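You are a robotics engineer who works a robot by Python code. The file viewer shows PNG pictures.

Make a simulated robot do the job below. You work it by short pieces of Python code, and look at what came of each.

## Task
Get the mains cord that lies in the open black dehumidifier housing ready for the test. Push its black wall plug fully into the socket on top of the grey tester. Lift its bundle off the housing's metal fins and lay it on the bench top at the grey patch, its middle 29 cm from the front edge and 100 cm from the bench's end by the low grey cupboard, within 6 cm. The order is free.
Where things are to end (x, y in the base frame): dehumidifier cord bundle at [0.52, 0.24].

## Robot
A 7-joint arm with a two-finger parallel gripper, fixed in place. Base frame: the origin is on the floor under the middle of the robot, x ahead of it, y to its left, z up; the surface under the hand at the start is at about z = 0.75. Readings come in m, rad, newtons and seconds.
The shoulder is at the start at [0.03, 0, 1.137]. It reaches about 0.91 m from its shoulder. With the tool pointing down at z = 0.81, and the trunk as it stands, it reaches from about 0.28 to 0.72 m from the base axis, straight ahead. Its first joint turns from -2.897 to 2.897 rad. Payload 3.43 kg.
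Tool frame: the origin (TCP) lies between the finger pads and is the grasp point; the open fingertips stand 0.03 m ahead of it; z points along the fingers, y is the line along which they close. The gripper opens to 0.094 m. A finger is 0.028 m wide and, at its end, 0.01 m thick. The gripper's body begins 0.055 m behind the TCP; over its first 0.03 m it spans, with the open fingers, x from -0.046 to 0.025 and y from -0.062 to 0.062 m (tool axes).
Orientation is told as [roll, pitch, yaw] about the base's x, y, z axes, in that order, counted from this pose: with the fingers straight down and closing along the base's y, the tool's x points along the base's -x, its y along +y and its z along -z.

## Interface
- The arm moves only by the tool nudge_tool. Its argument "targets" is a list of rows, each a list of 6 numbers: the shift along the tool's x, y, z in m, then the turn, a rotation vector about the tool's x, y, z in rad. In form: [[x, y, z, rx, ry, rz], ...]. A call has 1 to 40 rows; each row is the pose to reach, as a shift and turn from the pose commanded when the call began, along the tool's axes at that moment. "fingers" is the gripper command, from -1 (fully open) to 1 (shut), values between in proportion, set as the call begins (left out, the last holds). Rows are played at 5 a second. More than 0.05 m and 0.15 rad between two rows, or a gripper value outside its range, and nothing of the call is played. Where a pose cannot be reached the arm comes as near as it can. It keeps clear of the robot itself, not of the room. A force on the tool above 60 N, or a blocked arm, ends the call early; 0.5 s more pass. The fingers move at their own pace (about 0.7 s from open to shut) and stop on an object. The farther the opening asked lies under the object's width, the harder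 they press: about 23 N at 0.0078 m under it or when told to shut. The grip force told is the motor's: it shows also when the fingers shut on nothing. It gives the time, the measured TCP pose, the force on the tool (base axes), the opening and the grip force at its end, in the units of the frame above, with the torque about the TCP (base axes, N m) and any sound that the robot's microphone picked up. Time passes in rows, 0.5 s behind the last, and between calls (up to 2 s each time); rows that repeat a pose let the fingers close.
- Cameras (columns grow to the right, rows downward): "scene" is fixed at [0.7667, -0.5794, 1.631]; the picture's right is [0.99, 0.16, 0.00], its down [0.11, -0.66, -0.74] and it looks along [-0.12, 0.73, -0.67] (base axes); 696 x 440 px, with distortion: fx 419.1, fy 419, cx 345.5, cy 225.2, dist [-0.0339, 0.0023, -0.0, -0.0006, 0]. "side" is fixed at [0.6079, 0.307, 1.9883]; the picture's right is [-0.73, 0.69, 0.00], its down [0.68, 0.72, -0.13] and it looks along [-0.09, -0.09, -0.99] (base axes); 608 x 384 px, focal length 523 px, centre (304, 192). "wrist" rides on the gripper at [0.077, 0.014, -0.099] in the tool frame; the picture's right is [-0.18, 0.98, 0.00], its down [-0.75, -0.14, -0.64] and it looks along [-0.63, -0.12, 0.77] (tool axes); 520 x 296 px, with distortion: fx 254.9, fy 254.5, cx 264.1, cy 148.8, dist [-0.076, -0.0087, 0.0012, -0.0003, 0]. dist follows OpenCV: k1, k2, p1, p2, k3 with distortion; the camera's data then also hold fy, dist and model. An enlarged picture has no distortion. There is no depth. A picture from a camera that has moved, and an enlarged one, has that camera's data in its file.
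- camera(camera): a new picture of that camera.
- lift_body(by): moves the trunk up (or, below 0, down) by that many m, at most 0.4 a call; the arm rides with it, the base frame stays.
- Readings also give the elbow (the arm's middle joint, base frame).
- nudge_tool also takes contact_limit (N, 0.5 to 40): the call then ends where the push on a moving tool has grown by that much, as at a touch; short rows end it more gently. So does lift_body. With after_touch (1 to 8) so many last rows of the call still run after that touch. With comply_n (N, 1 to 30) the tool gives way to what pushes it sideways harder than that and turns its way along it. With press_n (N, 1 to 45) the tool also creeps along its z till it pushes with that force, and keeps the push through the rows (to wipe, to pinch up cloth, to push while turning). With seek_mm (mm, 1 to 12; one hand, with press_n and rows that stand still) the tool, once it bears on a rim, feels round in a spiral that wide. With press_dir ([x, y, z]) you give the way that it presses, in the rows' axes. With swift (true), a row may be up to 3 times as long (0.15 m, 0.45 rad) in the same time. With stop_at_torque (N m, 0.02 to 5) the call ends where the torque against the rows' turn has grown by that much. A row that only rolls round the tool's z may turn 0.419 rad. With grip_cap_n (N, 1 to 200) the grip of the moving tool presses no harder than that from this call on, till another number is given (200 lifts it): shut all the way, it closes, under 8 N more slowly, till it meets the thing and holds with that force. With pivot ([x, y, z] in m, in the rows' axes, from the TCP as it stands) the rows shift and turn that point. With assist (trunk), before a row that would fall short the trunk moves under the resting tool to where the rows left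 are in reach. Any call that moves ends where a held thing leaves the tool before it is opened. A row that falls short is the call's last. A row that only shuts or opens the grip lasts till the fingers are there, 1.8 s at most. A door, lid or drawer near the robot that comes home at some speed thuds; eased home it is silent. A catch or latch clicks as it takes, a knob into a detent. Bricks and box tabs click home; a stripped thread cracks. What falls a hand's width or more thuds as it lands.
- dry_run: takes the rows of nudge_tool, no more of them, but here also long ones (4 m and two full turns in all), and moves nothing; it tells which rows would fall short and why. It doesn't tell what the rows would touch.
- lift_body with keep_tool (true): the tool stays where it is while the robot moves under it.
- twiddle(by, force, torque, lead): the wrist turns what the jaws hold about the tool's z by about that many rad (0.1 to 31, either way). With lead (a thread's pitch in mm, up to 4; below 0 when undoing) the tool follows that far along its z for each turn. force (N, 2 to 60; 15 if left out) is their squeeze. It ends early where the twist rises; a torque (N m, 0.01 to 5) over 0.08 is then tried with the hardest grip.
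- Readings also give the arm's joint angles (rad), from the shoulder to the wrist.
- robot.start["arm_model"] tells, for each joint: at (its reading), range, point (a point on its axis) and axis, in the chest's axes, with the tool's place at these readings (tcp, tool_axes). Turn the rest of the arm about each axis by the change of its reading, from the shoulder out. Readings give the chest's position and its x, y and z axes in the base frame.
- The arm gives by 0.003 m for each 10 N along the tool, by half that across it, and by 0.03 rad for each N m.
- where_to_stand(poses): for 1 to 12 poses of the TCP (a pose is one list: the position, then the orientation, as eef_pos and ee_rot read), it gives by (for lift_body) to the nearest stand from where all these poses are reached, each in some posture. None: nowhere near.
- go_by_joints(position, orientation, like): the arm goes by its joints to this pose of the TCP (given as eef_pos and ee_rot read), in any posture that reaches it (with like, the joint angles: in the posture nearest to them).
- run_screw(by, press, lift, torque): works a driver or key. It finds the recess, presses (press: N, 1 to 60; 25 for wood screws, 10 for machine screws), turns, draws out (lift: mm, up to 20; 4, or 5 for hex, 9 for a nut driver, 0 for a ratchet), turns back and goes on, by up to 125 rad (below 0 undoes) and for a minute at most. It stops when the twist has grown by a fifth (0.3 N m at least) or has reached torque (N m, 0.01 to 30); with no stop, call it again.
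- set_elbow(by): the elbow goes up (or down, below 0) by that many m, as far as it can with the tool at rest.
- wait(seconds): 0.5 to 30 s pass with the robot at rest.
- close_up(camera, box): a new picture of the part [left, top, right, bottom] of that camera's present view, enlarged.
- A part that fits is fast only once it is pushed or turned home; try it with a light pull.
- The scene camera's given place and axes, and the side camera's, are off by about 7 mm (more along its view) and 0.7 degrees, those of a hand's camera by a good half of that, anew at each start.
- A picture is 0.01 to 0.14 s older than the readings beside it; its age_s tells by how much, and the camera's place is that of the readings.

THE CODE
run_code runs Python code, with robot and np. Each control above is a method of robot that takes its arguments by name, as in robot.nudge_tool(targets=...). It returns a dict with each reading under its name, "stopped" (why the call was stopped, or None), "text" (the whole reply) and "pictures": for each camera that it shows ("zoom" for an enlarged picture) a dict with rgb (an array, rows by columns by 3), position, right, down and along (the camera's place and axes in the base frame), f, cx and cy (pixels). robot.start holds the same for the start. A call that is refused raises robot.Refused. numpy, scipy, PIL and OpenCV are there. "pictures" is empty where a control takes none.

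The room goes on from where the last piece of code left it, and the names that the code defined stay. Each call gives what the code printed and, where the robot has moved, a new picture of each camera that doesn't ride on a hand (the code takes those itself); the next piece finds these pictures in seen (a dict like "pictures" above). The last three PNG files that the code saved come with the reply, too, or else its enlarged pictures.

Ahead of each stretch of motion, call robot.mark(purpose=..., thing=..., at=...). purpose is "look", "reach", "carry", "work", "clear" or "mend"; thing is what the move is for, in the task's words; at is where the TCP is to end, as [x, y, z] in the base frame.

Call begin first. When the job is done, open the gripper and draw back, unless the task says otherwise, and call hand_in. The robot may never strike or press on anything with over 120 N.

Request:
begin()

```text
The code runs in /workdir/runs/start0.
clock: 0.0
eef_pos: [0.3737, 0.3397, 1.1552]
ee_rot: [0.0, 0.0, 0.0]
ft_force: [0.7, -0.3, -0.1]
wrist_torque: [0.01, 0.02, 0.0]
gripper_width: 0.0943
gripper_force: 0.0
joint angles: [-0.688, 0.358, 0.117, 1.641, -0.045, 1.145, 0.817]
elbow: [0.1538, 0.1069, 1.4672]
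trunk travel left (down, up): [-0.147, 0.443]
chest position: [-0.0005, 0.0003, 1.1373]
chest axes: [[1.0, 0.0004, -0.0002], [-0.0004, 1.0, -0.0001], [0.0002, 0.0001, 1.0]]
at 0 s; pictures: scene, side
```

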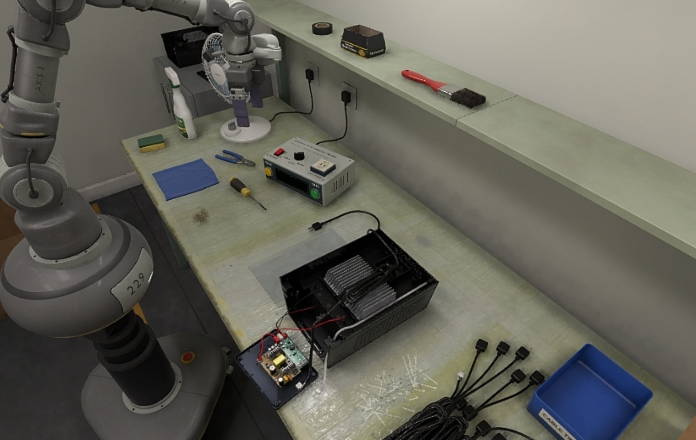

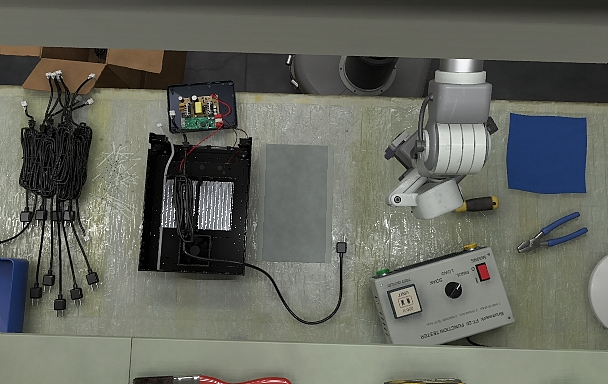

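```python
print(robot.start.keys())
for k,v in robot.start.items():
    if k not in('pictures','text'): print(k,v)
for c,p in robot.start['pictures'].items():
    print(c,{k:v for k,v in p.items() if k!='rgb'})
r1=robot.close_up(camera='side',box=[120,100,290,300])
r2=robot.close_up(camera='side',box=[300,220,450,350])
r3=robot.close_up(camera='scene',box=[270,190,450,350])
for r in (r1,r2,r3):
    print(r['text']); print({k:(v if k!='rgb' else v.shape) for k,v in r['pictures']['zoom'].items()})
```

```text
dict_keys(['stopped', 'text', 'clock', 'eef_pos', 'ee_rot', 'ft_force', 'wrist_torque', 'gripper_width', 'gripper_force', 'joint angles', 'elbow', 'trunk travel left (down, up)', 'chest position', 'chest axes', 'pictures', 'arm_model'])
stopped None
clock 0.0
eef_pos [0.3737, 0.3397, 1.1552]
ee_rot [0.0, 0.0, 0.0]
ft_force [0.7, -0.3, -0.1]
wrist_torque [0.01, 0.02, 0.0]
gripper_width 0.0943
gripper_force 0.0
joint angles [-0.688, 0.358, 0.117, 1.641, -0.045, 1.145, 0.817]
elbow [0.1538, 0.1069, 1.4672]
trunk travel left (down, up) [-0.147, 0.443]
chest position [-0.0005, 0.0003, 1.1373]
chest axes [[1.0, 0.0004, -0.0002], [-0.0004, 1.0, -0.0001], [0.0002, 0.0001, 1.0]]
arm_model {'at': [-0.68818, 0.35832, 0.11764, 1.64026, -0.04538, 1.14563, 0.81681], 'range': [[-2.86234, 2.86234], [-1.46608, 2.05949], [-2.56563, 2.56563], [0.03491, 2.56563], [-2.86234, 2.86234], [-2.00713, 2.00713], [-3.00197, 3.00197]], 'point': [[0.0298, -0.0001, -0.1654], [0.0298, -0.0002, 0.0002], [0.0594, 0.0242, 0.1025], [0.1525, 0.1064, 0.3281], [0.2313, 0.188, 0.3179], [0.3738, 0.3397, 0.2238], [0.3738, 0.3397, 0.1538]], 'axis': [[0.0002, 0.0001, -1.0], [-0.6351, 0.7724, 0.0], [0.2707, 0.2226, 0.9366], [-0.7156, 0.6973, 0.0411], [0.6236, 0.6643, -0.4122], [-0.7292, 0.6843, -0.0002], [0.0003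, 0.0001, -1.0]], 'slides': [False, False, False, False, False, False, False], 'tcp': [0.3739, 0.3397, 0.0188], 'tool_axes': [[-1.0, -0.0003, -0.0003], [-0.0003, 1.0, 0.0001], [0.0003, 0.0001, -1.0]]}
scene {'position': array([ 0.7667, -0.5794,  1.631 ]), 'right': array([0.9863, 0.1649, 0.    ]), 'down': array([ 0.1105, -0.661 , -0.7422]), 'along': array([-0.1224,  0.732 , -0.6702]), 'f': 419.1, 'cx': 345.5, 'cy': 225.2, 'fy': 419.0, 'dist': array([-0.0339,  0.0023, -0.    , -0.0006,  0.    ]), 'model': 'radial', 'age_s': 0.04}
wrist {'position': array([0.297 , 0.354 , 1.2542]), 'right': array([ 1.828e-01,  9.831e-01, -2.000e-04]), 'down': array([ 0.7536, -0.14  ,  0.6423]), 'along': array([ 0.6314, -0.1176, -0.7665]), 'f': 254.9, 'cx': 264.1, 'cy': 148.8, 'fy': 254.5, 'dist': array([-0.076 , -0.0087,  0.0012, -0.0003,  0.    ]), 'model': 'radial', 'age_s': 0.021}
side {'position': array([0.6079, 0.307 , 1.9883]), 'right': array([-0.7282,  0.6854,  0.    ]), 'down': array([ 0.6799,  0.7224, -0.1258]), 'along': array([-0.0862, -0.0916, -0.9921]), 'f': 523.2, 'cx': 304.0, 'cy': 192.0, 'age_s': 0.057}
1.92 times; it has an f, cx and cy of its own
{'position': array([0.6079, 0.307 , 1.9883]), 'right': array([-0.7282,  0.6854,  0.    ]), 'down': array([ 0.6799,  0.7224, -0.1258]), 'along': array([-0.0862, -0.0916, -0.9921]), 'f': 1004.6, 'cx': 494.1, 'cy': 176.6, 'age_s': 0.057, 'rgb': (384, 608, 3)}
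2.95 times; it has an f, cx and cy of its own
{'position': array([0.6079, 0.307 , 1.9883]), 'right': array([-0.7282,  0.6854,  0.    ]), 'down': array([ 0.6799,  0.7224, -0.1258]), 'along': array([-0.0862, -0.0916, -0.9921]), 'f': 1545.6, 'cx': 94.3, 'cy': -82.7, 'age_s': 0.057, 'rgb': (384, 608, 3)}
2.74 times; it has an f, cx and cy of its own
{'position': array([ 0.7667, -0.5794,  1.631 ]), 'right': array([0.9863, 0.1649, 0.    ]), 'down': array([ 0.1105, -0.661 , -0.7422]), 'along': array([-0.1224,  0.732 , -0.6702]), 'f': 1148.3, 'cx': 307.7, 'cy': 96.6, 'age_s': 0.04, 'rgb': (441, 696, 3)}
at 0 s; pictures: 002_zoom.png, 003_zoom.png, 004_zoom.png
```

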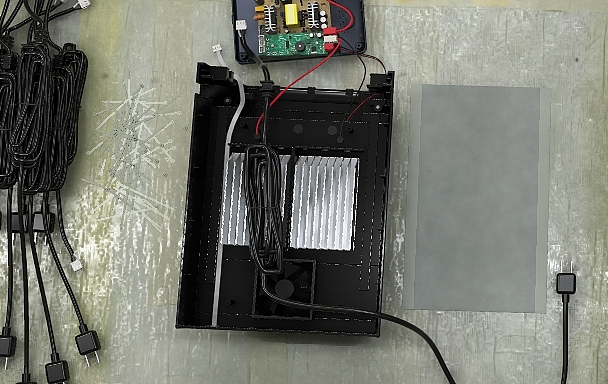

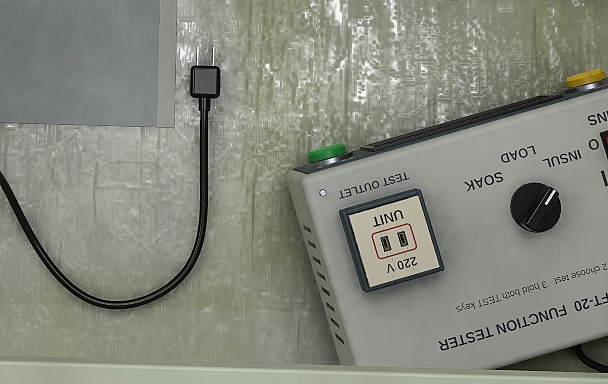

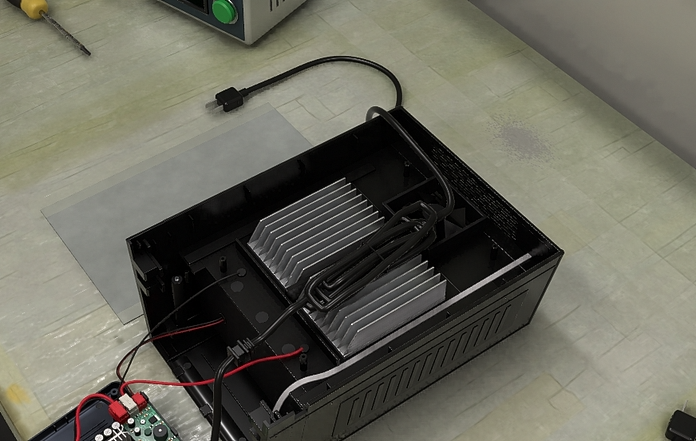

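```python
from PIL import Image
import cv2
def save(p,name,scale=1,gamma=1.0):
    im=p['rgb'] if isinstance(p,dict) else p
    im=(255*(im/255.)**gamma).astype(np.uint8)
    if scale!=1: im=cv2.resize(im,None,fx=scale,fy=scale,interpolation=cv2.INTER_CUBIC)
    Image.fromarray(im).save(name)
def cu(cam,box):
    r=robot.close_up(camera=cam,box=box); return r['pictures']['zoom']
zp_side=cu('side',[292,222,392,285])
zp_scene=cu('scene',[265,190,381,263])
zs_side=cu('side',[355,270,455,333])
save(zp_side,'a.png',2,0.7);save(zp_scene,'b.png',2,0.7);save(zs_side,'c.png',2)
```

```text
at 0 s; pictures: a.png, b.png, c.png
```

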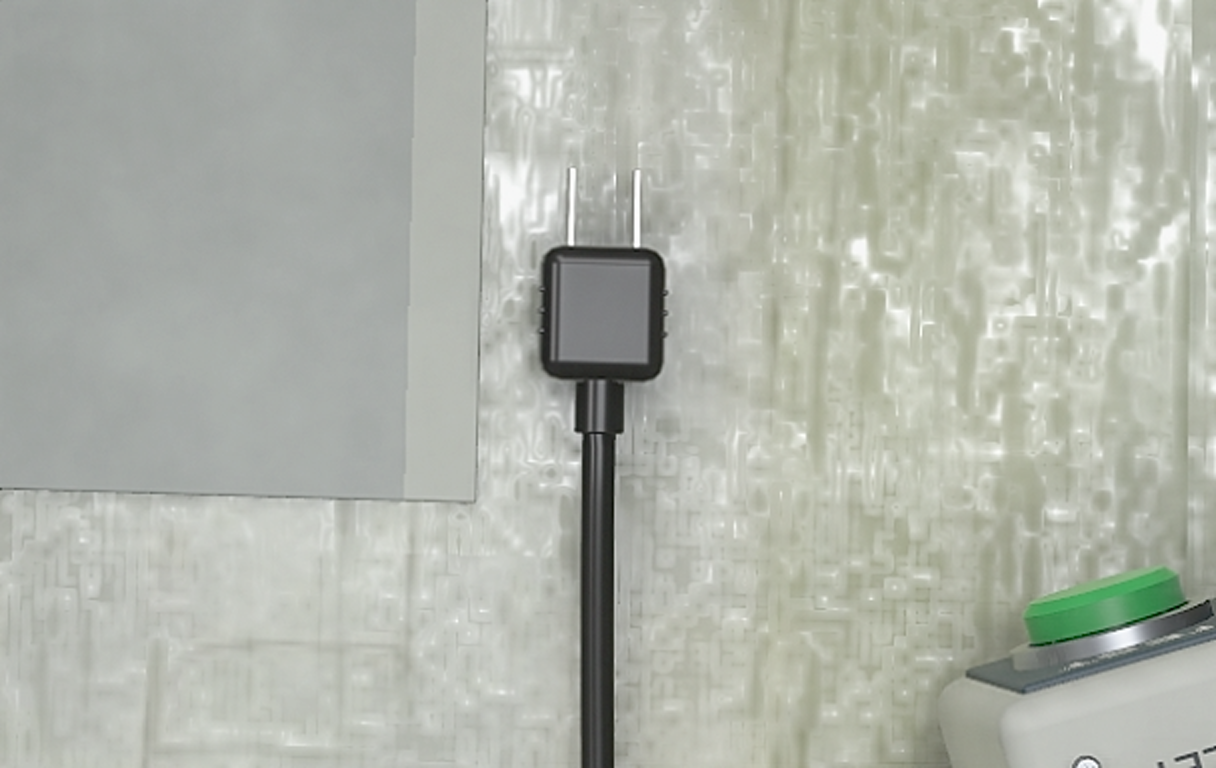

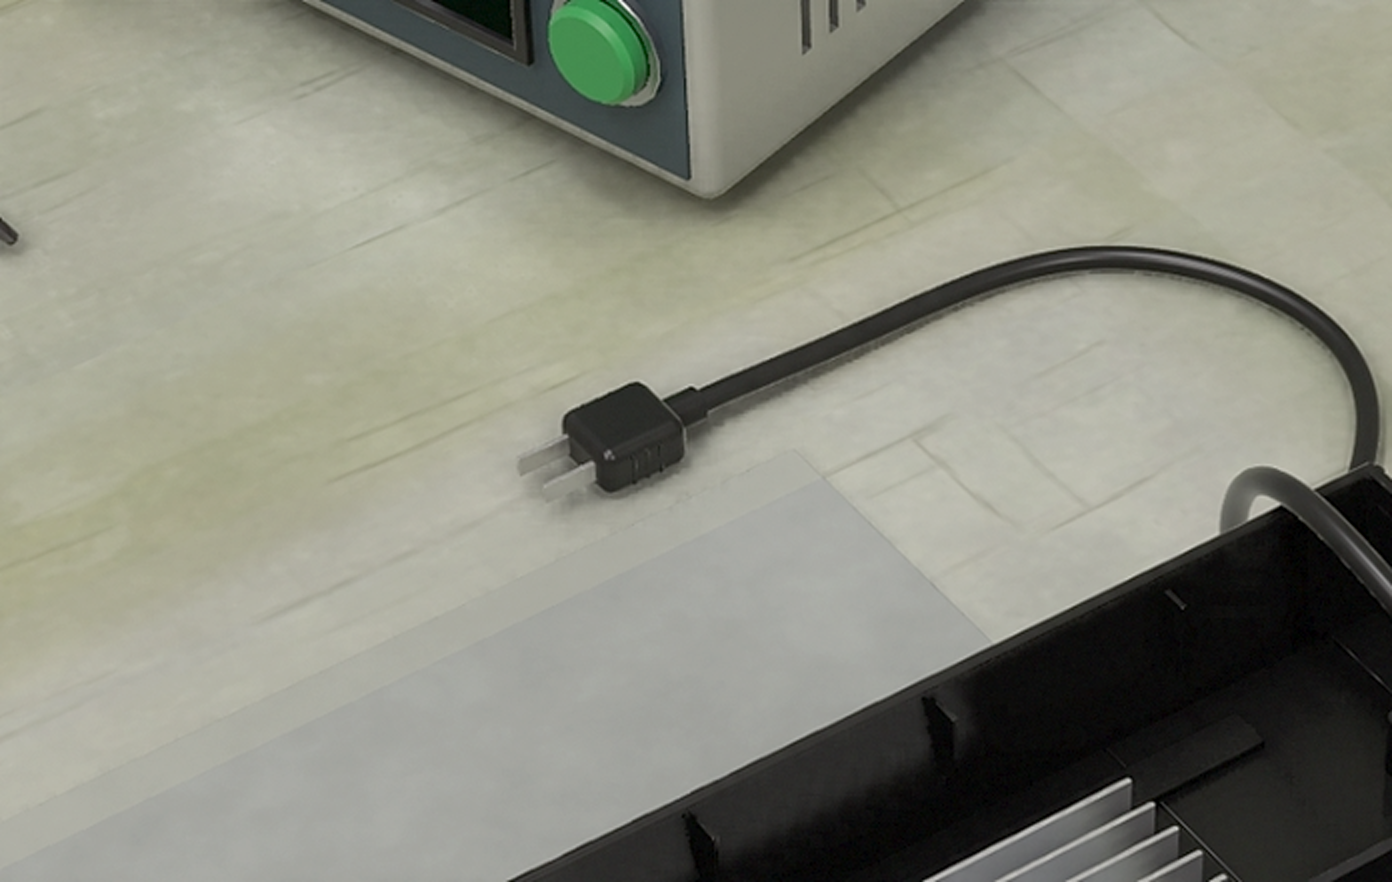

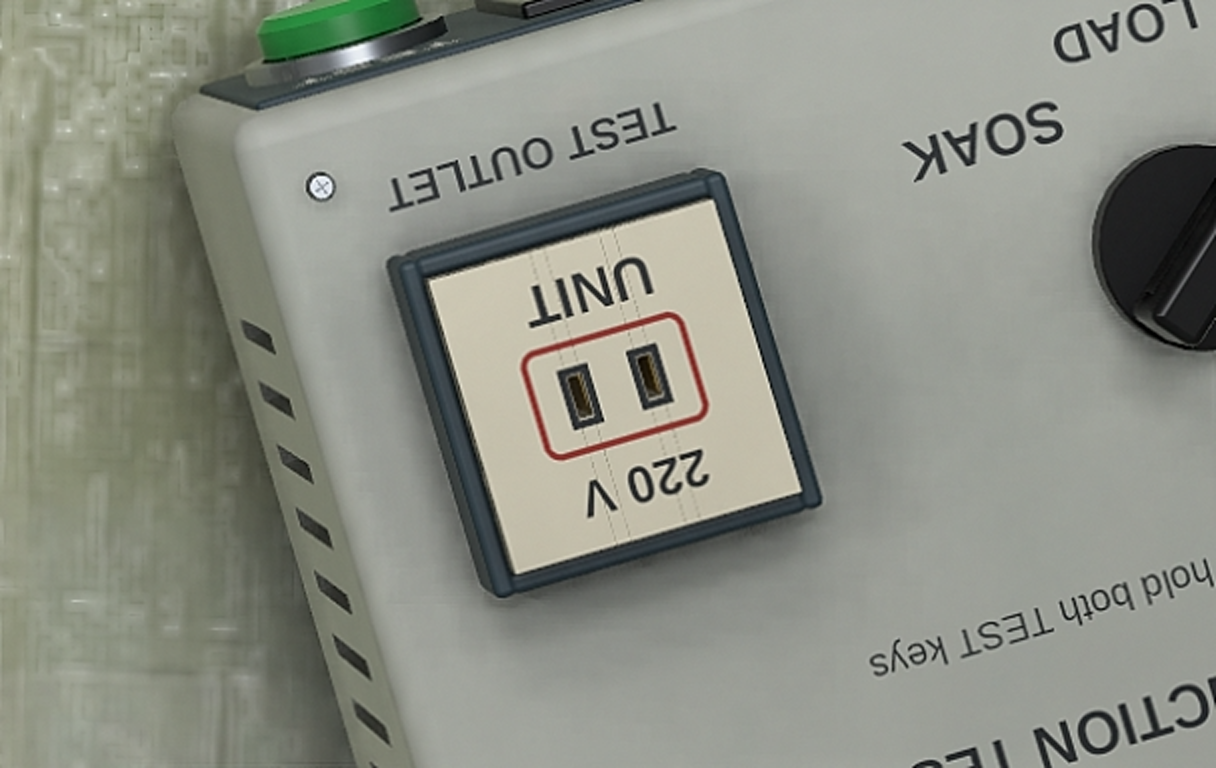

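```python
zb_side=cu('side',[110,120,290,270])
zb_scene=cu('scene',[300,245,420,335])
zs_scene=cu('scene',[255,135,371,208])
save(zb_side,'a.png',2,0.55);save(zb_scene,'b.png',2,0.55);save(zs_scene,'c.png',2)
```

```text
at 0 s; pictures: a.png, b.png, c.png
```

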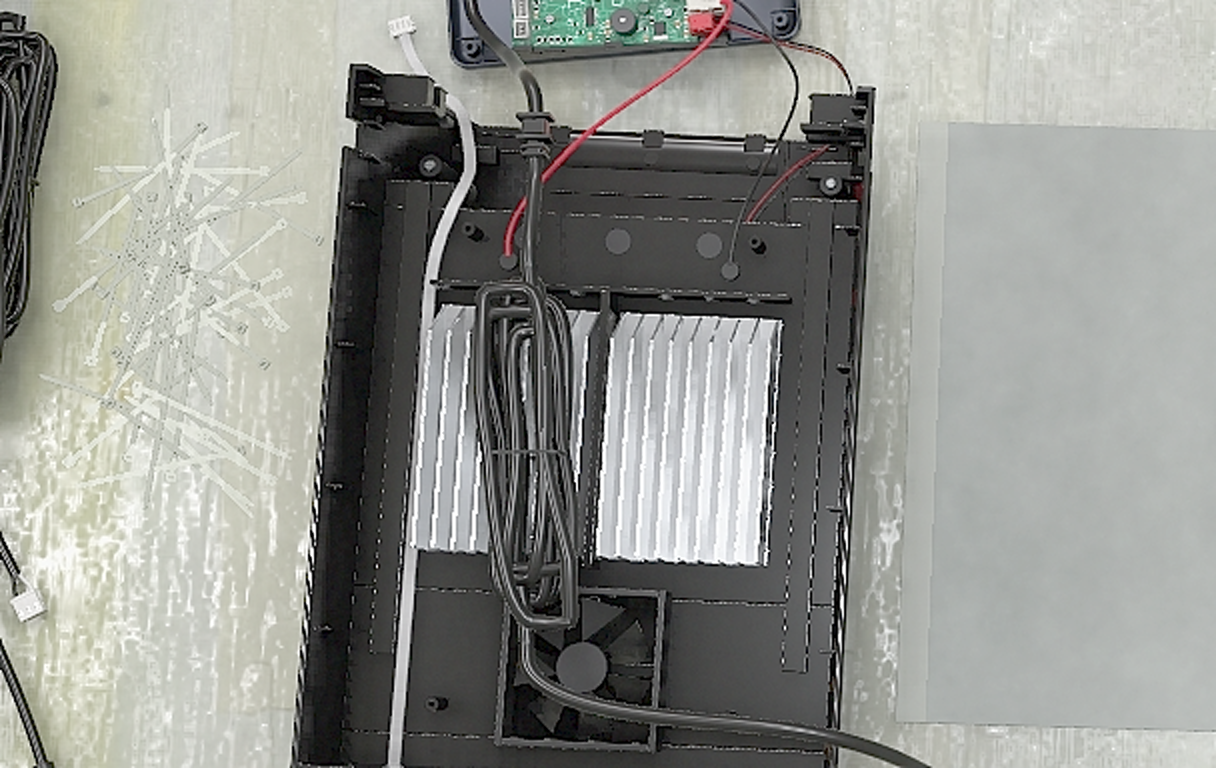

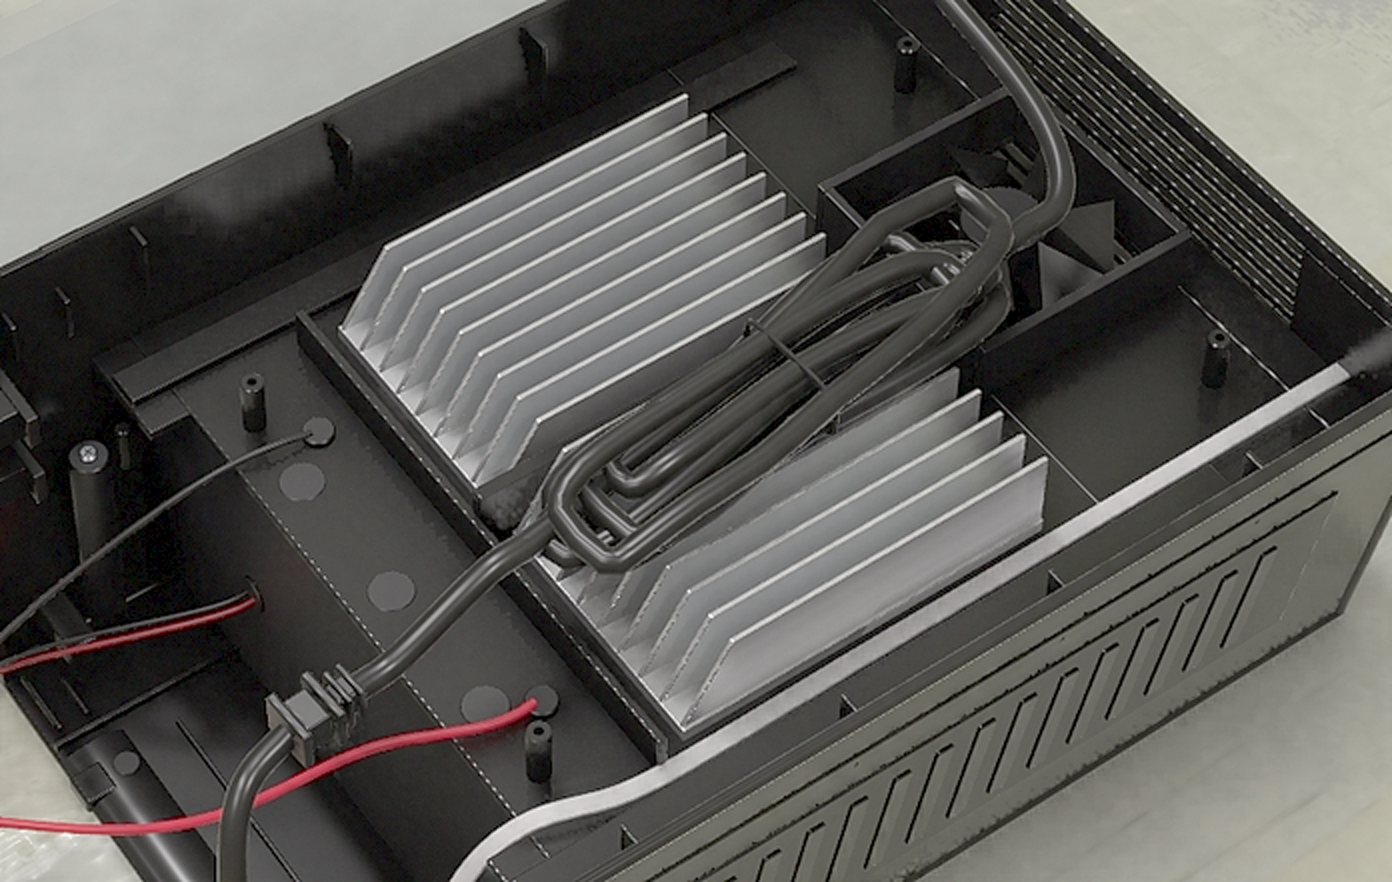

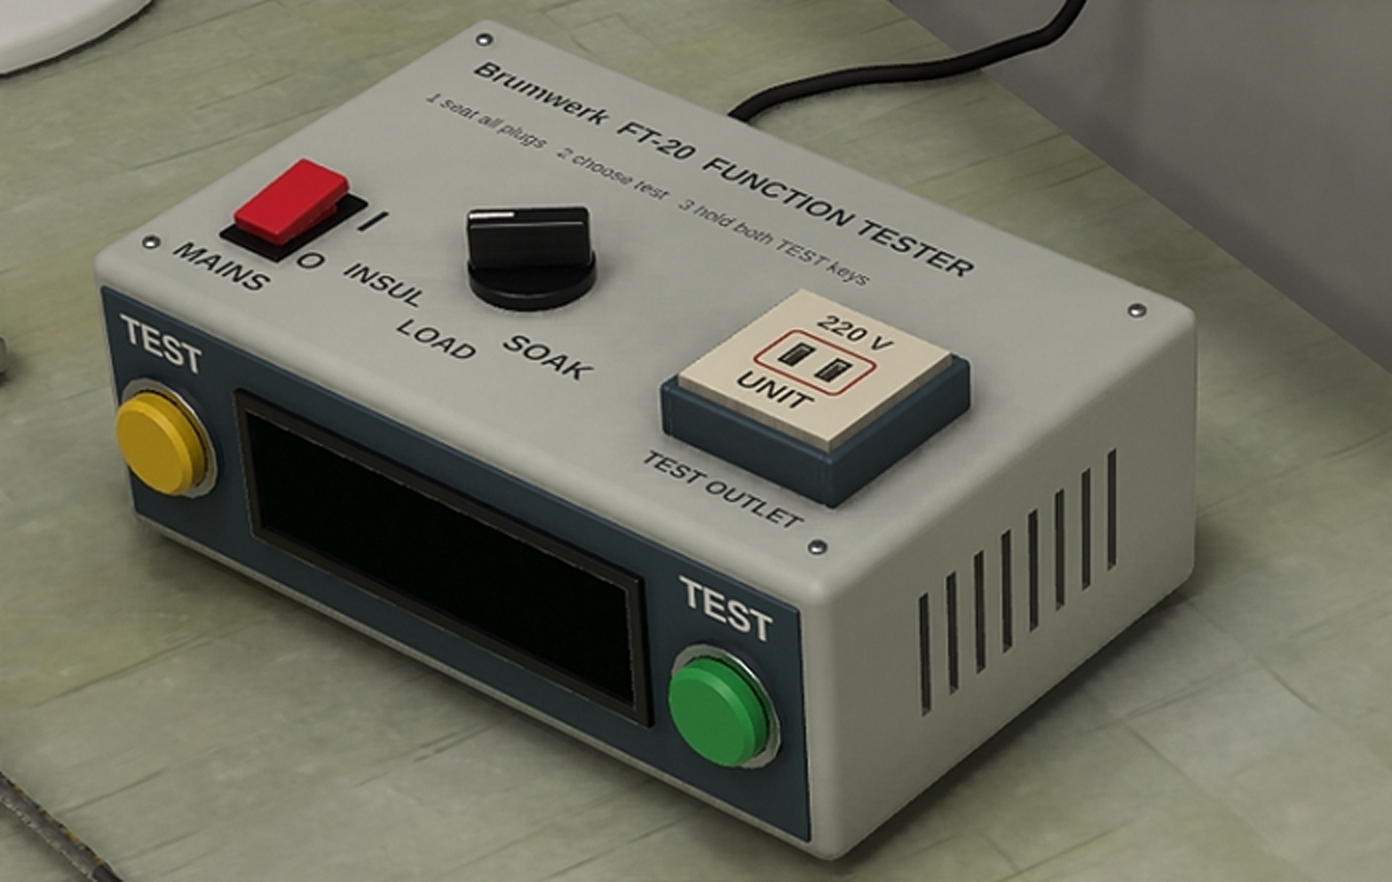

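```python
def ray(p,u,v,s=1):
    # u,v in picture scaled by s
    u=(u+0.5)/s-0.5; v=(v+0.5)/s-0.5
    fy=p.get('fy',p['f'])
    if 'dist' in p and p['dist'] is not None:
        K=np.array([[p['f'],0,p['cx']],[0,fy,p['cy']],[0,0,1]])
        x,y=cv2.undistortPoints(np.array([[[u,v]]],float),K,np.array(p['dist'],float))[0,0]
    else: x,y=(u-p['cx'])/p['f'],(v-p['cy'])/fy
    d=x*np.array(p['right'])+y*np.array(p['down'])+np.array(p['along'])
    return np.array(p['position']),d/np.linalg.norm(d)
def onz(p,u,v,z,s=1):
    o,d=ray(p,u,v,s); return o+d*(z-o[2])/d[2]
def tri(*rays):
    A=np.zeros((3,3));b=np.zeros(3)
    for o,d in rays:
        M=np.eye(3)-np.outer(d,d);A+=M;b+=M@o
    X=np.linalg.solve(A,b)
    return X,[round(float(np.linalg.norm(np.cross(X-o,d))),4) for o,d in rays]
np.set_printoptions(precision=4,suppress=True)
print('socket slots',tri(ray(zs_side,581,397,2),ray(zs_scene,834,370,2)),tri(ray(zs_side,650,376,2),ray(zs_scene,796,354,2)))
print('sock corners',[tri(ray(zs_side,*a,2),ray(zs_scene,*b,2)) for a,b in [((427,279),(829,443)),((714,198),(679,376)),((802,492),(802,289)),((515,574),(952,352))]])
print('screw',tri(ray(zs_side,320,187,2),ray(zs_scene,818,547,2)))
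print('plug top',tri(ray(zp_side,603,312,2),ray(zp_scene,624,416,2)))
print('blade tips',tri(ray(zp_side,572,168,2),ray(zp_scene,543,484,2)),tri(ray(zp_side,638,169,2),ray(zp_scene,518,458,2)))
print('patch corner',tri(ray(zp_side,475,501,2),ray(zp_scene,795,449,2)))
print('tie',tri(ray(zb_side,530,452,2),ray(zb_scene,787,354,2)))
print('fin corner',tri(ray(zb_side,768,563,2),ray(zb_scene,686,95,2)),tri(ray(zb_side,412,548,2),ray(zb_scene,1045,459,2)))
print('bundle ends',tri(ray(zb_side,505,287,2),ray(zb_scene,580,540,2)),tri(ray(zb_side,548,624,2),ray(zb_scene,985,200,2)))
print('grommet',tri(ray(zb_side,535,128,2),ray(zb_scene,305,708,2)))
w0=robot.camera(camera='wrist')['pictures']['wrist']
save(w0,'a.png',2.5)
z1=cu('side',[140,70,270,170]); z2=cu('scene',[230,300,370,410])
save(z1,'b.png',2,0.6);save(z2,'c.png',2,0.6)
```

```text
socket slots (array([0.5182, 0.5142, 0.8767]), [0.0025, 0.0025]) (array([0.5069, 0.5198, 0.8769]), [0.0027, 0.0027])
sock corners [(array([0.5234, 0.4821, 0.8759]), [0.0025, 0.0025]), (array([0.4777, 0.5062, 0.8756]), [0.0025, 0.0025]), (array([0.5017, 0.5516, 0.8763]), [0.0026, 0.0026]), (array([0.5474, 0.5277, 0.8768]), [0.0023, 0.0023])]
screw (array([0.5245, 0.4607, 0.8578]), [0.0026, 0.0026])
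plug top (array([0.5254, 0.3479, 0.7722]), [0.0024, 0.0024])
blade tips (array([0.5099, 0.3241, 0.7679]), [0.0029, 0.0029]) (array([0.5011, 0.333 , 0.7674]), [0.0027, 0.0027])
patch corner (array([0.5674, 0.3577, 0.7584]), [0.0022, 0.0022])
tie (array([0.7183, 0.0563, 0.8822]), [0.0016, 0.0016])
fin corner (array([0.6795, 0.1554, 0.8627]), [0.0008, 0.0008]) (array([0.7823, 0.0488, 0.8652]), [0.0022, 0.0022])
bundle ends (array([ 0.6792, -0.0037,  0.8791]), [0.0027, 0.0027]) (array([0.7604, 0.1144, 0.8813]), [0.0015, 0.0015])
grommet (array([ 0.6246, -0.0503,  0.866 ]), [0.0031, 0.0031])
at 0 s; pictures: a.png, b.png, c.png
```

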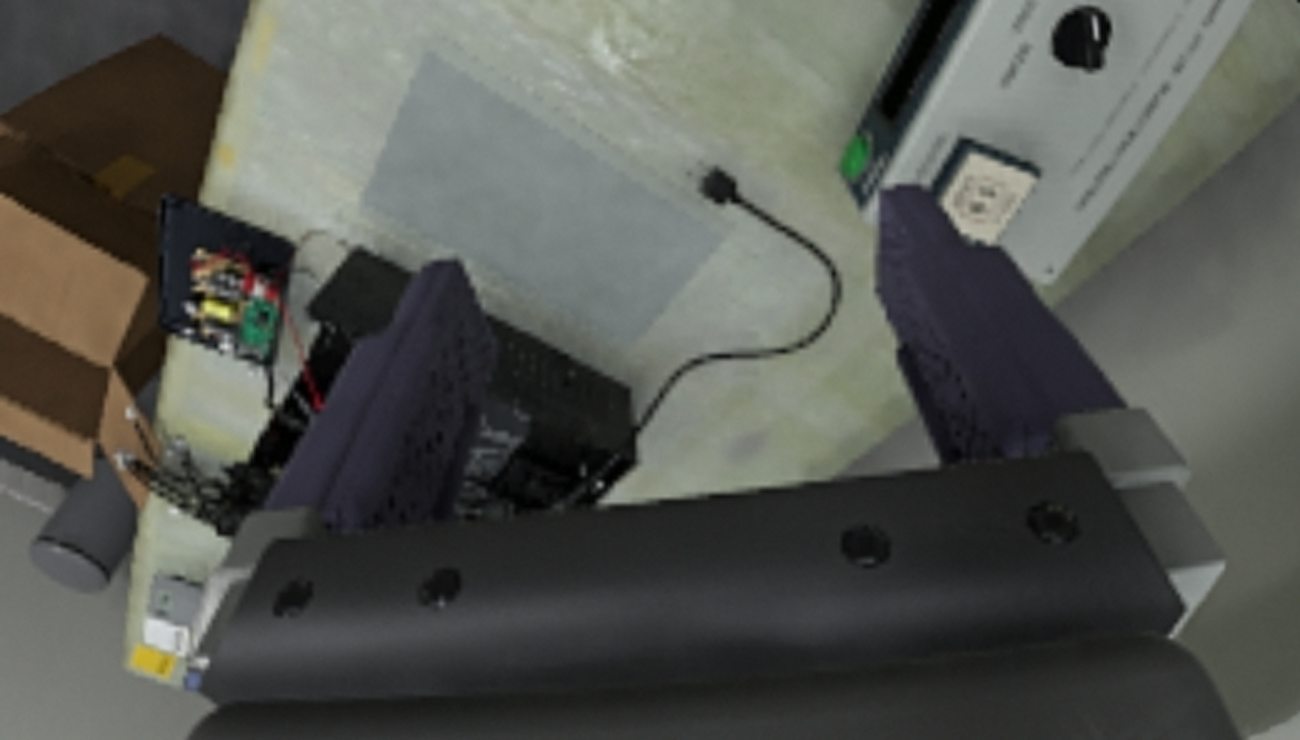

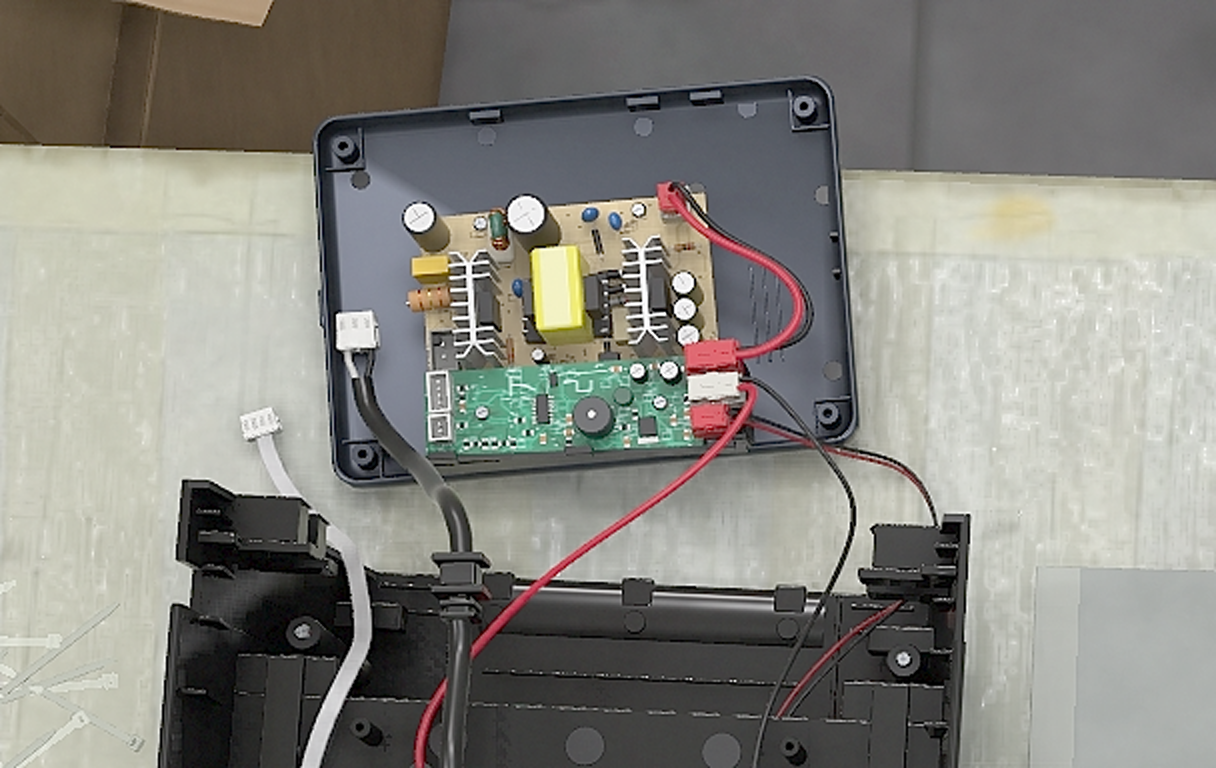

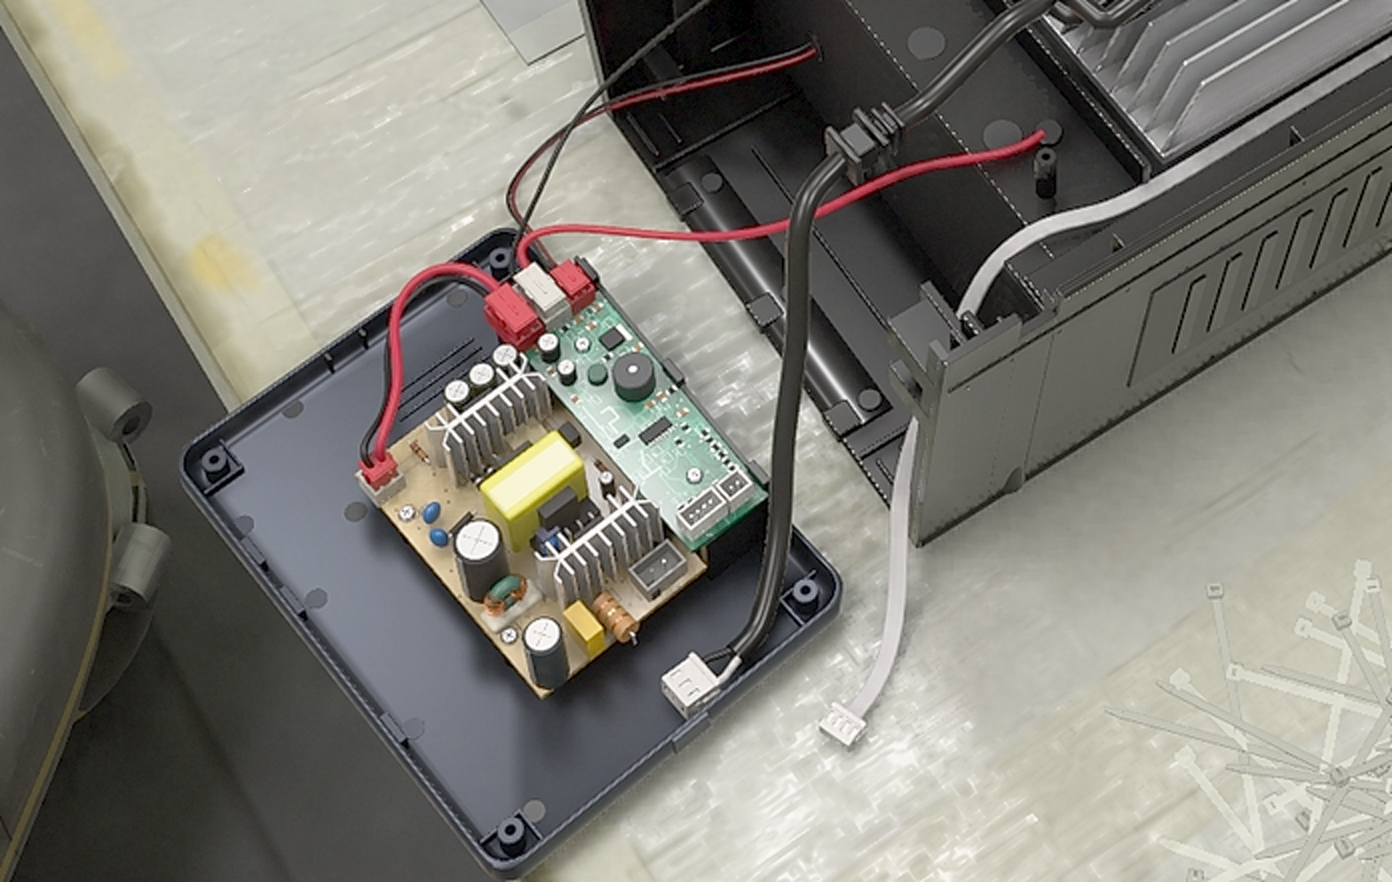

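```python
g1=cu('scene',[180,20,320,140]); g2=cu('side',[370,100,520,230])
save(g1,'a.png',2,0.8);save(g2,'b.png',2,0.8)
S0=robot.start['pictures']
print('shelf',tri(ray(S0['side'],131,338),ray(S0['scene'],457,121)))
print('conn',tri(ray(z1,357,330,2),ray(z2,690,678,2)))
print('housing corner',tri(ray(z1,968,516,2),ray(r3['pictures']['zoom'],128,238)),tri(ray(r1['pictures']['zoom'],378,337),ray(r3['pictures']['zoom'],401,107)),tri(ray(r1['pictures']['zoom'],176,327),ray(r3['pictures']['zoom'],563,252)))
print('3cam plug',tri(ray(zp_side,603,312,2),ray(zp_scene,624,416,2),ray(w0,717,186,2.5)))
print('3cam sock',tri(ray(zs_side,615,386,2),ray(zs_scene,815,362,2),ray(w0,985,198,2.5)))
print('wrist on plane',onz(w0,717,186,0.758,2.5),onz(w0,985,198,0.869,2.5))
from scipy.spatial.transform import Rotation as Rot
R0=np.diag([-1.,1,-1])
def rpy2R(rpy): return Rot.from_euler('xyz',rpy).as_matrix()@R0
def R2rpy(R): return Rot.from_matrix(R@R0.T).as_euler('xyz')
a=onz(zp_side,598,700,0.765,2);b=onz(zp_side,605,168,0.765,2); bd=(b-a)/np.linalg.norm(b-a);print('blade dir',bd,np.degrees(np.arctan2(-bd[1],-bd[0])))
a=onz(zs_side,427,279,0.876,2);b=onz(zs_side,515,574,0.876,2); sd=(b-a)/np.linalg.norm(b-a);print('slot dir',sd,np.degrees(np.arctan2(sd[1],sd[0])))
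for n,(p,q) in dict(w=((542,312),(665,312)),l=((603,247),(603,380)),bl=((572,168),(572,247)),sp=((572,200),(638,200)),sr=((600,380),(600,432))).items():
    print(n,np.linalg.norm(onz(zp_side,*p,0.765,2)-onz(zp_side,*q,0.765,2)))
def Rtool(yaw,tilt,flip=False):
    # tilt>0: fingers point outward along yaw direction
    R=Rot.from_euler('z',yaw).as_matrix()@Rot.from_euler('y',-tilt).as_matrix()@R0
    return R@np.diag([-1.,-1,1]) if flip else R
for flip in (False,True):
  for t in (0,15,20,25,30,35,45):
    Rg=Rtool(np.radians(47.5),np.radians(-t),flip); pg=np.array([0.525,0.348,0.76])-0.02*Rg[:,2]
    Ri=Rtool(np.radians(62),np.radians(90-t),flip); pi=np.array([0.513,0.517,0.885])-0.02*Ri[:,2]
    o=[]
    for P in ([list(pg)+list(R2rpy(Rg))],[list(pi)+list(R2rpy(Ri))]):
        o.append(robot.where_to_stand(poses=P)['text'])
    print(flip,t,o)
```

```text
shelf (array([0.8643, 0.2197, 1.2198]), [0.0011, 0.0011])
conn (array([ 0.5979, -0.1625,  0.7668]), [0.003, 0.003])
housing corner (array([0.5091, 0.0388, 0.8778]), [0.0026, 0.0026]) (array([0.7228, 0.2458, 0.8761]), [0.0022, 0.0022]) (array([0.8775, 0.0864, 0.876 ]), [0.0012, 0.0012])
3cam plug (array([0.5214, 0.3553, 0.7606]), [0.0085, 0.0034, 0.0066])
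3cam sock (array([0.5091, 0.5253, 0.8694]), [0.0083, 0.0017, 0.007])
wrist on plane [0.5172 0.3597 0.758 ] [0.5056 0.5314 0.869 ]
blade dir [-0.7014 -0.7128  0.    ] 45.46094804064149
slot dir [0.4616 0.8871 0.    ] 62.510165508592586
w 0.023520832034849042
l 0.025294590647172547
bl 0.015087339957957446
sp 0.012648792383041115
sr 0.009853715947695336
solution.py:74: UserWarning: Gimbal lock detected. Setting third angle to zero since it is not possible to uniquely determine all angles.
False 0 ['by: -0.1', 'by: 0.0']
False 15 ['by: -0.1', 'by: 0.0']
False 20 ['by: None', 'by: 0.0']
False 25 ['by: None', 'by: 0.0']
False 30 ['by: None', 'by: 0.0']
False 35 ['by: None', 'by: 0.0']
False 45 ['by: None', 'by: 0.0']
True 0 ['by: -0.1', 'by: 0.0']
True 15 ['by: -0.1', 'by: 0.0']
True 20 ['by: None', 'by: 0.0']
True 25 ['by: None', 'by: 0.0']
True 30 ['by: None', 'by: 0.0']
True 35 ['by: None', 'by: 0.0']
True 45 ['by: None', 'by: 0.0']
at 0 s; pictures: scene, side, a.png, b.png
```

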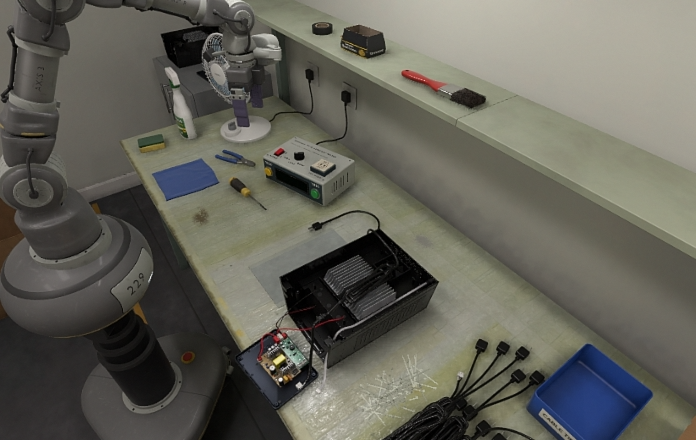

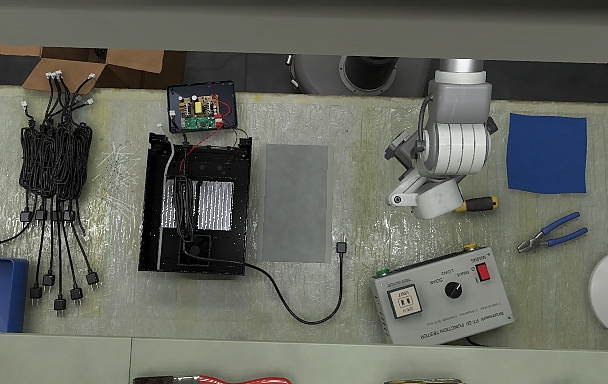

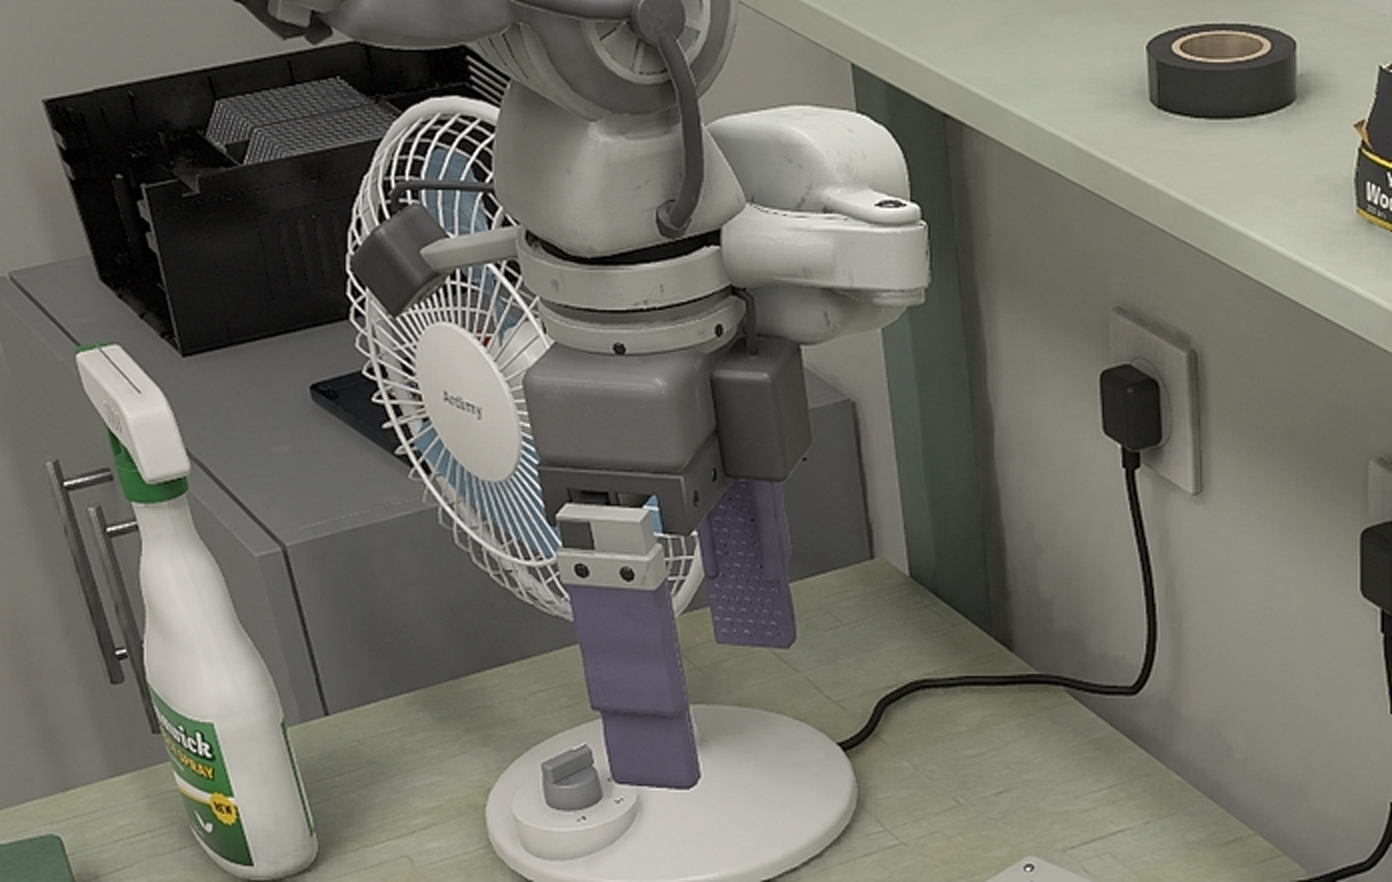

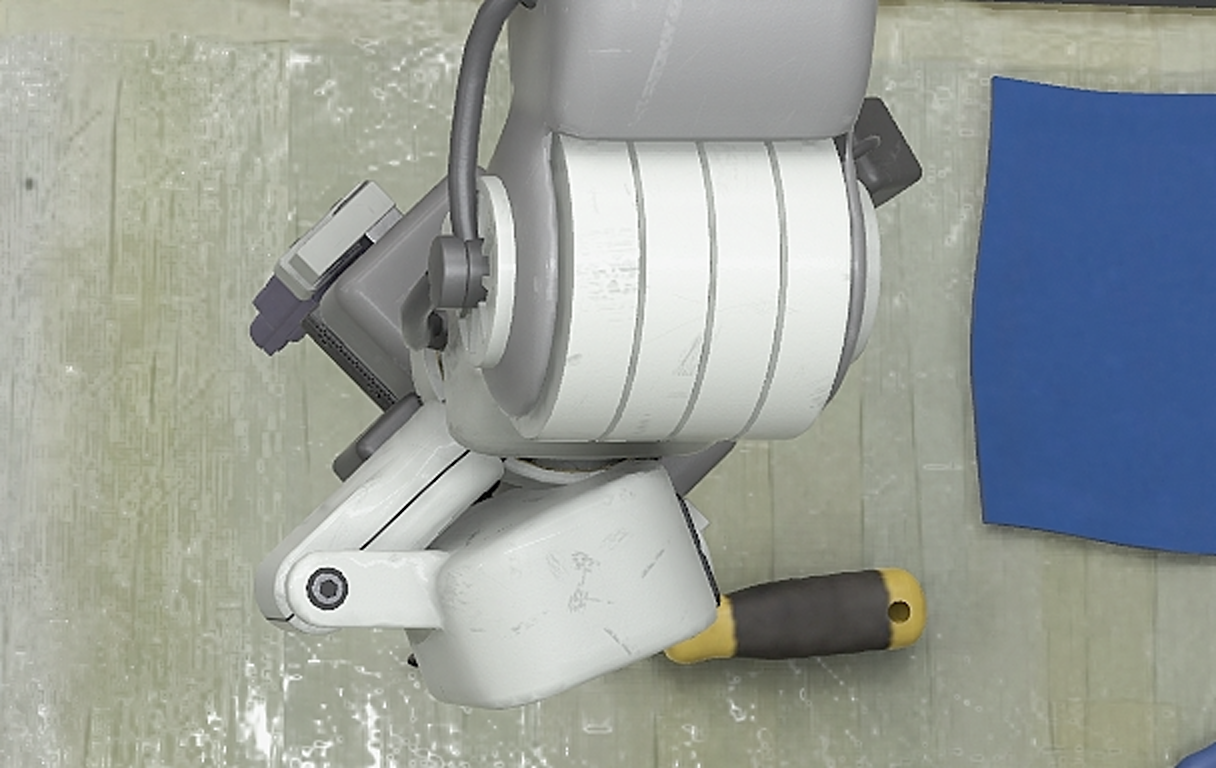

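```python
Z1=r1['pictures']['zoom'];Z2=r2['pictures']['zoom']
pts=[onz(Z1,*p) for p in [(263,270,.868),(263,286,.868),(272,297,.87),(290,303,.872),(320,308,.876),(350,311,.879),(380,315,.88),(410,326,.872),(432,345,.848),(445,368,.81)]]
pts+=[onz(Z2,*p) for p in [(25,230,.775),(55,275,.763),(85,298,.762),(115,306,.762),(150,298,.762),(180,275,.762),(198,245,.762),(204,200,.762),(205,112,.765)]]
pts=np.array(pts);print('cord len',np.linalg.norm(np.diff(pts,axis=0),axis=1).sum(),'need',np.linalg.norm(pts[0]-[0.513,0.517,0.94]))
def proj(p,X,s=1):
    X=np.atleast_2d(X)-np.array(p['position']);x=X@p['right'];y=X@p['down'];z=X@p['along'];x=x/z;y=y/z
    if 'dist' in p:
        k1,k2,p1,p2,k3=p['dist'];r2_=x*x+y*y;k=1+k1*r2_+k2*r2_**2
        x,y=x*k+2*p1*x*y+p2*(r2_+2*x*x),y*k+p1*(r2_+2*y*y)+2*p2*x*y
    return (np.c_[x*p['f']+p['cx'],y*p.get('fy',p['f'])+p['cy']]+0.5)*s-0.5
def cuat(cam,X,w,ref=None):
    ref=ref or (S0[cam] if cam!='wrist' else robot.camera(camera='wrist')['pictures']['wrist'])
    u,v=proj(ref,X)[0];H,W=ref['rgb'].shape[:2];h=w*H/W
    l=min(max(u-w/2,0),W-w);t=min(max(v-h/2,0),H-h)
    return cu(cam,[int(l),int(t),int(l+w),int(t+h)])
wa=cuat('wrist',[0.5172,0.3597,0.758],87);wb=cuat('wrist',[0.5056,0.5314,0.869],110);wc=cu('wrist',[110,30,440,218])
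save(wa,'a.png',2,.8);save(wb,'b.png',2);save(wc,'c.png',2.5,.7)
print({k:v for k,v in wa.items() if k!='rgb'})
from scipy.spatial.transform import Slerp
from scipy.interpolate import CubicSpline, PchipInterpolator
def rows_for(p0,R0_,poses):
    return [list(map(float,np.r_[R0_.T@(p-p0),Rot.from_matrix(R0_.T@R).as_rotvec()])) for p,R in poses]
def path(keys,v=0.035,w=0.11,nmin=3):
    # smooth path through key poses [(p,R),...], eased at both ends
    P=np.array([k[0] for k in keys]);Rs=Rot.from_matrix([k[1] for k in keys])
    d=[max(np.linalg.norm(P[i+1]-P[i])/v,(Rs[i].inv()*Rs[i+1]).magnitude()/w,1e-6) for i in range(len(P)-1)]
    t=np.r_[0,np.cumsum(d)];f=PchipInterpolator(t,P);sl=Slerp(t,Rs)
    n=max(nmin,int(np.ceil(t[-1]))+2)
    sp=np.minimum(1,np.minimum(np.arange(1,n+1)/2.5,np.arange(n,0,-1)/3.))
    s=np.clip(np.cumsum(sp)/sp.sum()*t[-1],0,t[-1])
    return [(f(x),sl(x).as_matrix()) for x in s]
def show(r):
    print({k:r[k] for k in ('stopped','clock','eef_pos','ee_rot','ft_force','wrist_torque','gripper_width','gripper_force','joint angles','elbow','chest position') if k in r})
    for l in r['text'].splitlines():
        if not any(l.startswith(k) for k in ('clock','eef_pos','ee_rot','ft_force','wrist_torque','gripper_','joint angles','elbow','chest','trunk')): print('  >',l)
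def meas(r): return np.array(r['eef_pos']),rpy2R(r['ee_rot'])
cmd=list(meas(robot.start))
def go(poses,**kw):
    global cmd,last
    r=robot.nudge_tool(targets=rows_for(cmd[0],cmd[1],poses),**kw);last=r
    cmd=[np.array(poses[-1][0]),np.array(poses[-1][1])] if not r['stopped'] else list(meas(r))
    show(r);m=meas(r);print('err mm',(m[0]-cmd[0])*1000,'deg',np.degrees(Rot.from_matrix(m[1]@cmd[1].T).as_rotvec()))
    return r
p0,Rs0=meas(robot.start)
tips=np.array([[sx*0.014,sy,0.03] for sy in(-0.057,-0.047,0.047,0.057) for sx in (1,-1)])
print(proj(g1,p0+tips@Rs0.T,2));print(proj(g2,p0+tips@Rs0.T,2));print(proj(wc,p0+tips@Rs0.T,2.5))
```

```text
cord len 0.6035453072055055 need 0.4915221690188314
{'position': array([0.297 , 0.354 , 1.2542]), 'right': array([ 0.1828,  0.9831, -0.0002]), 'down': array([ 0.7536, -0.14  ,  0.6423]), 'along': array([ 0.6314, -0.1176, -0.7665]), 'f': 1461.0, 'cx': 134.7, 'cy': 586.0, 'age_s': 0.021}
[[624.4966 787.9504]
 [703.8031 794.7392]
 [634.7953 773.5973]
 [713.5693 780.2895]
 [724.8793 648.0493]
 [798.9748 653.9263]
 [733.8015 635.6147]
 [807.4317 641.4138]]
[[351.9465 271.0341]
 [281.7039 337.3469]
 [376.6512 296.1547]
 [306.4033 362.606 ]
 [611.4173 534.8733]
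 [541.1253 602.6476]
 [636.6661 560.5472]
 [566.3701 628.4645]]
[[228.6003 307.4172]
 [297.968  445.2269]
 [288.8474 297.087 ]
 [352.1942 437.0067]
 [906.6203 191.1605]
 [902.8536 353.5321]
 [978.3642 178.859 ]
 [966.1752 343.9331]]
at 0 s; pictures: a.png, b.png, c.png
```

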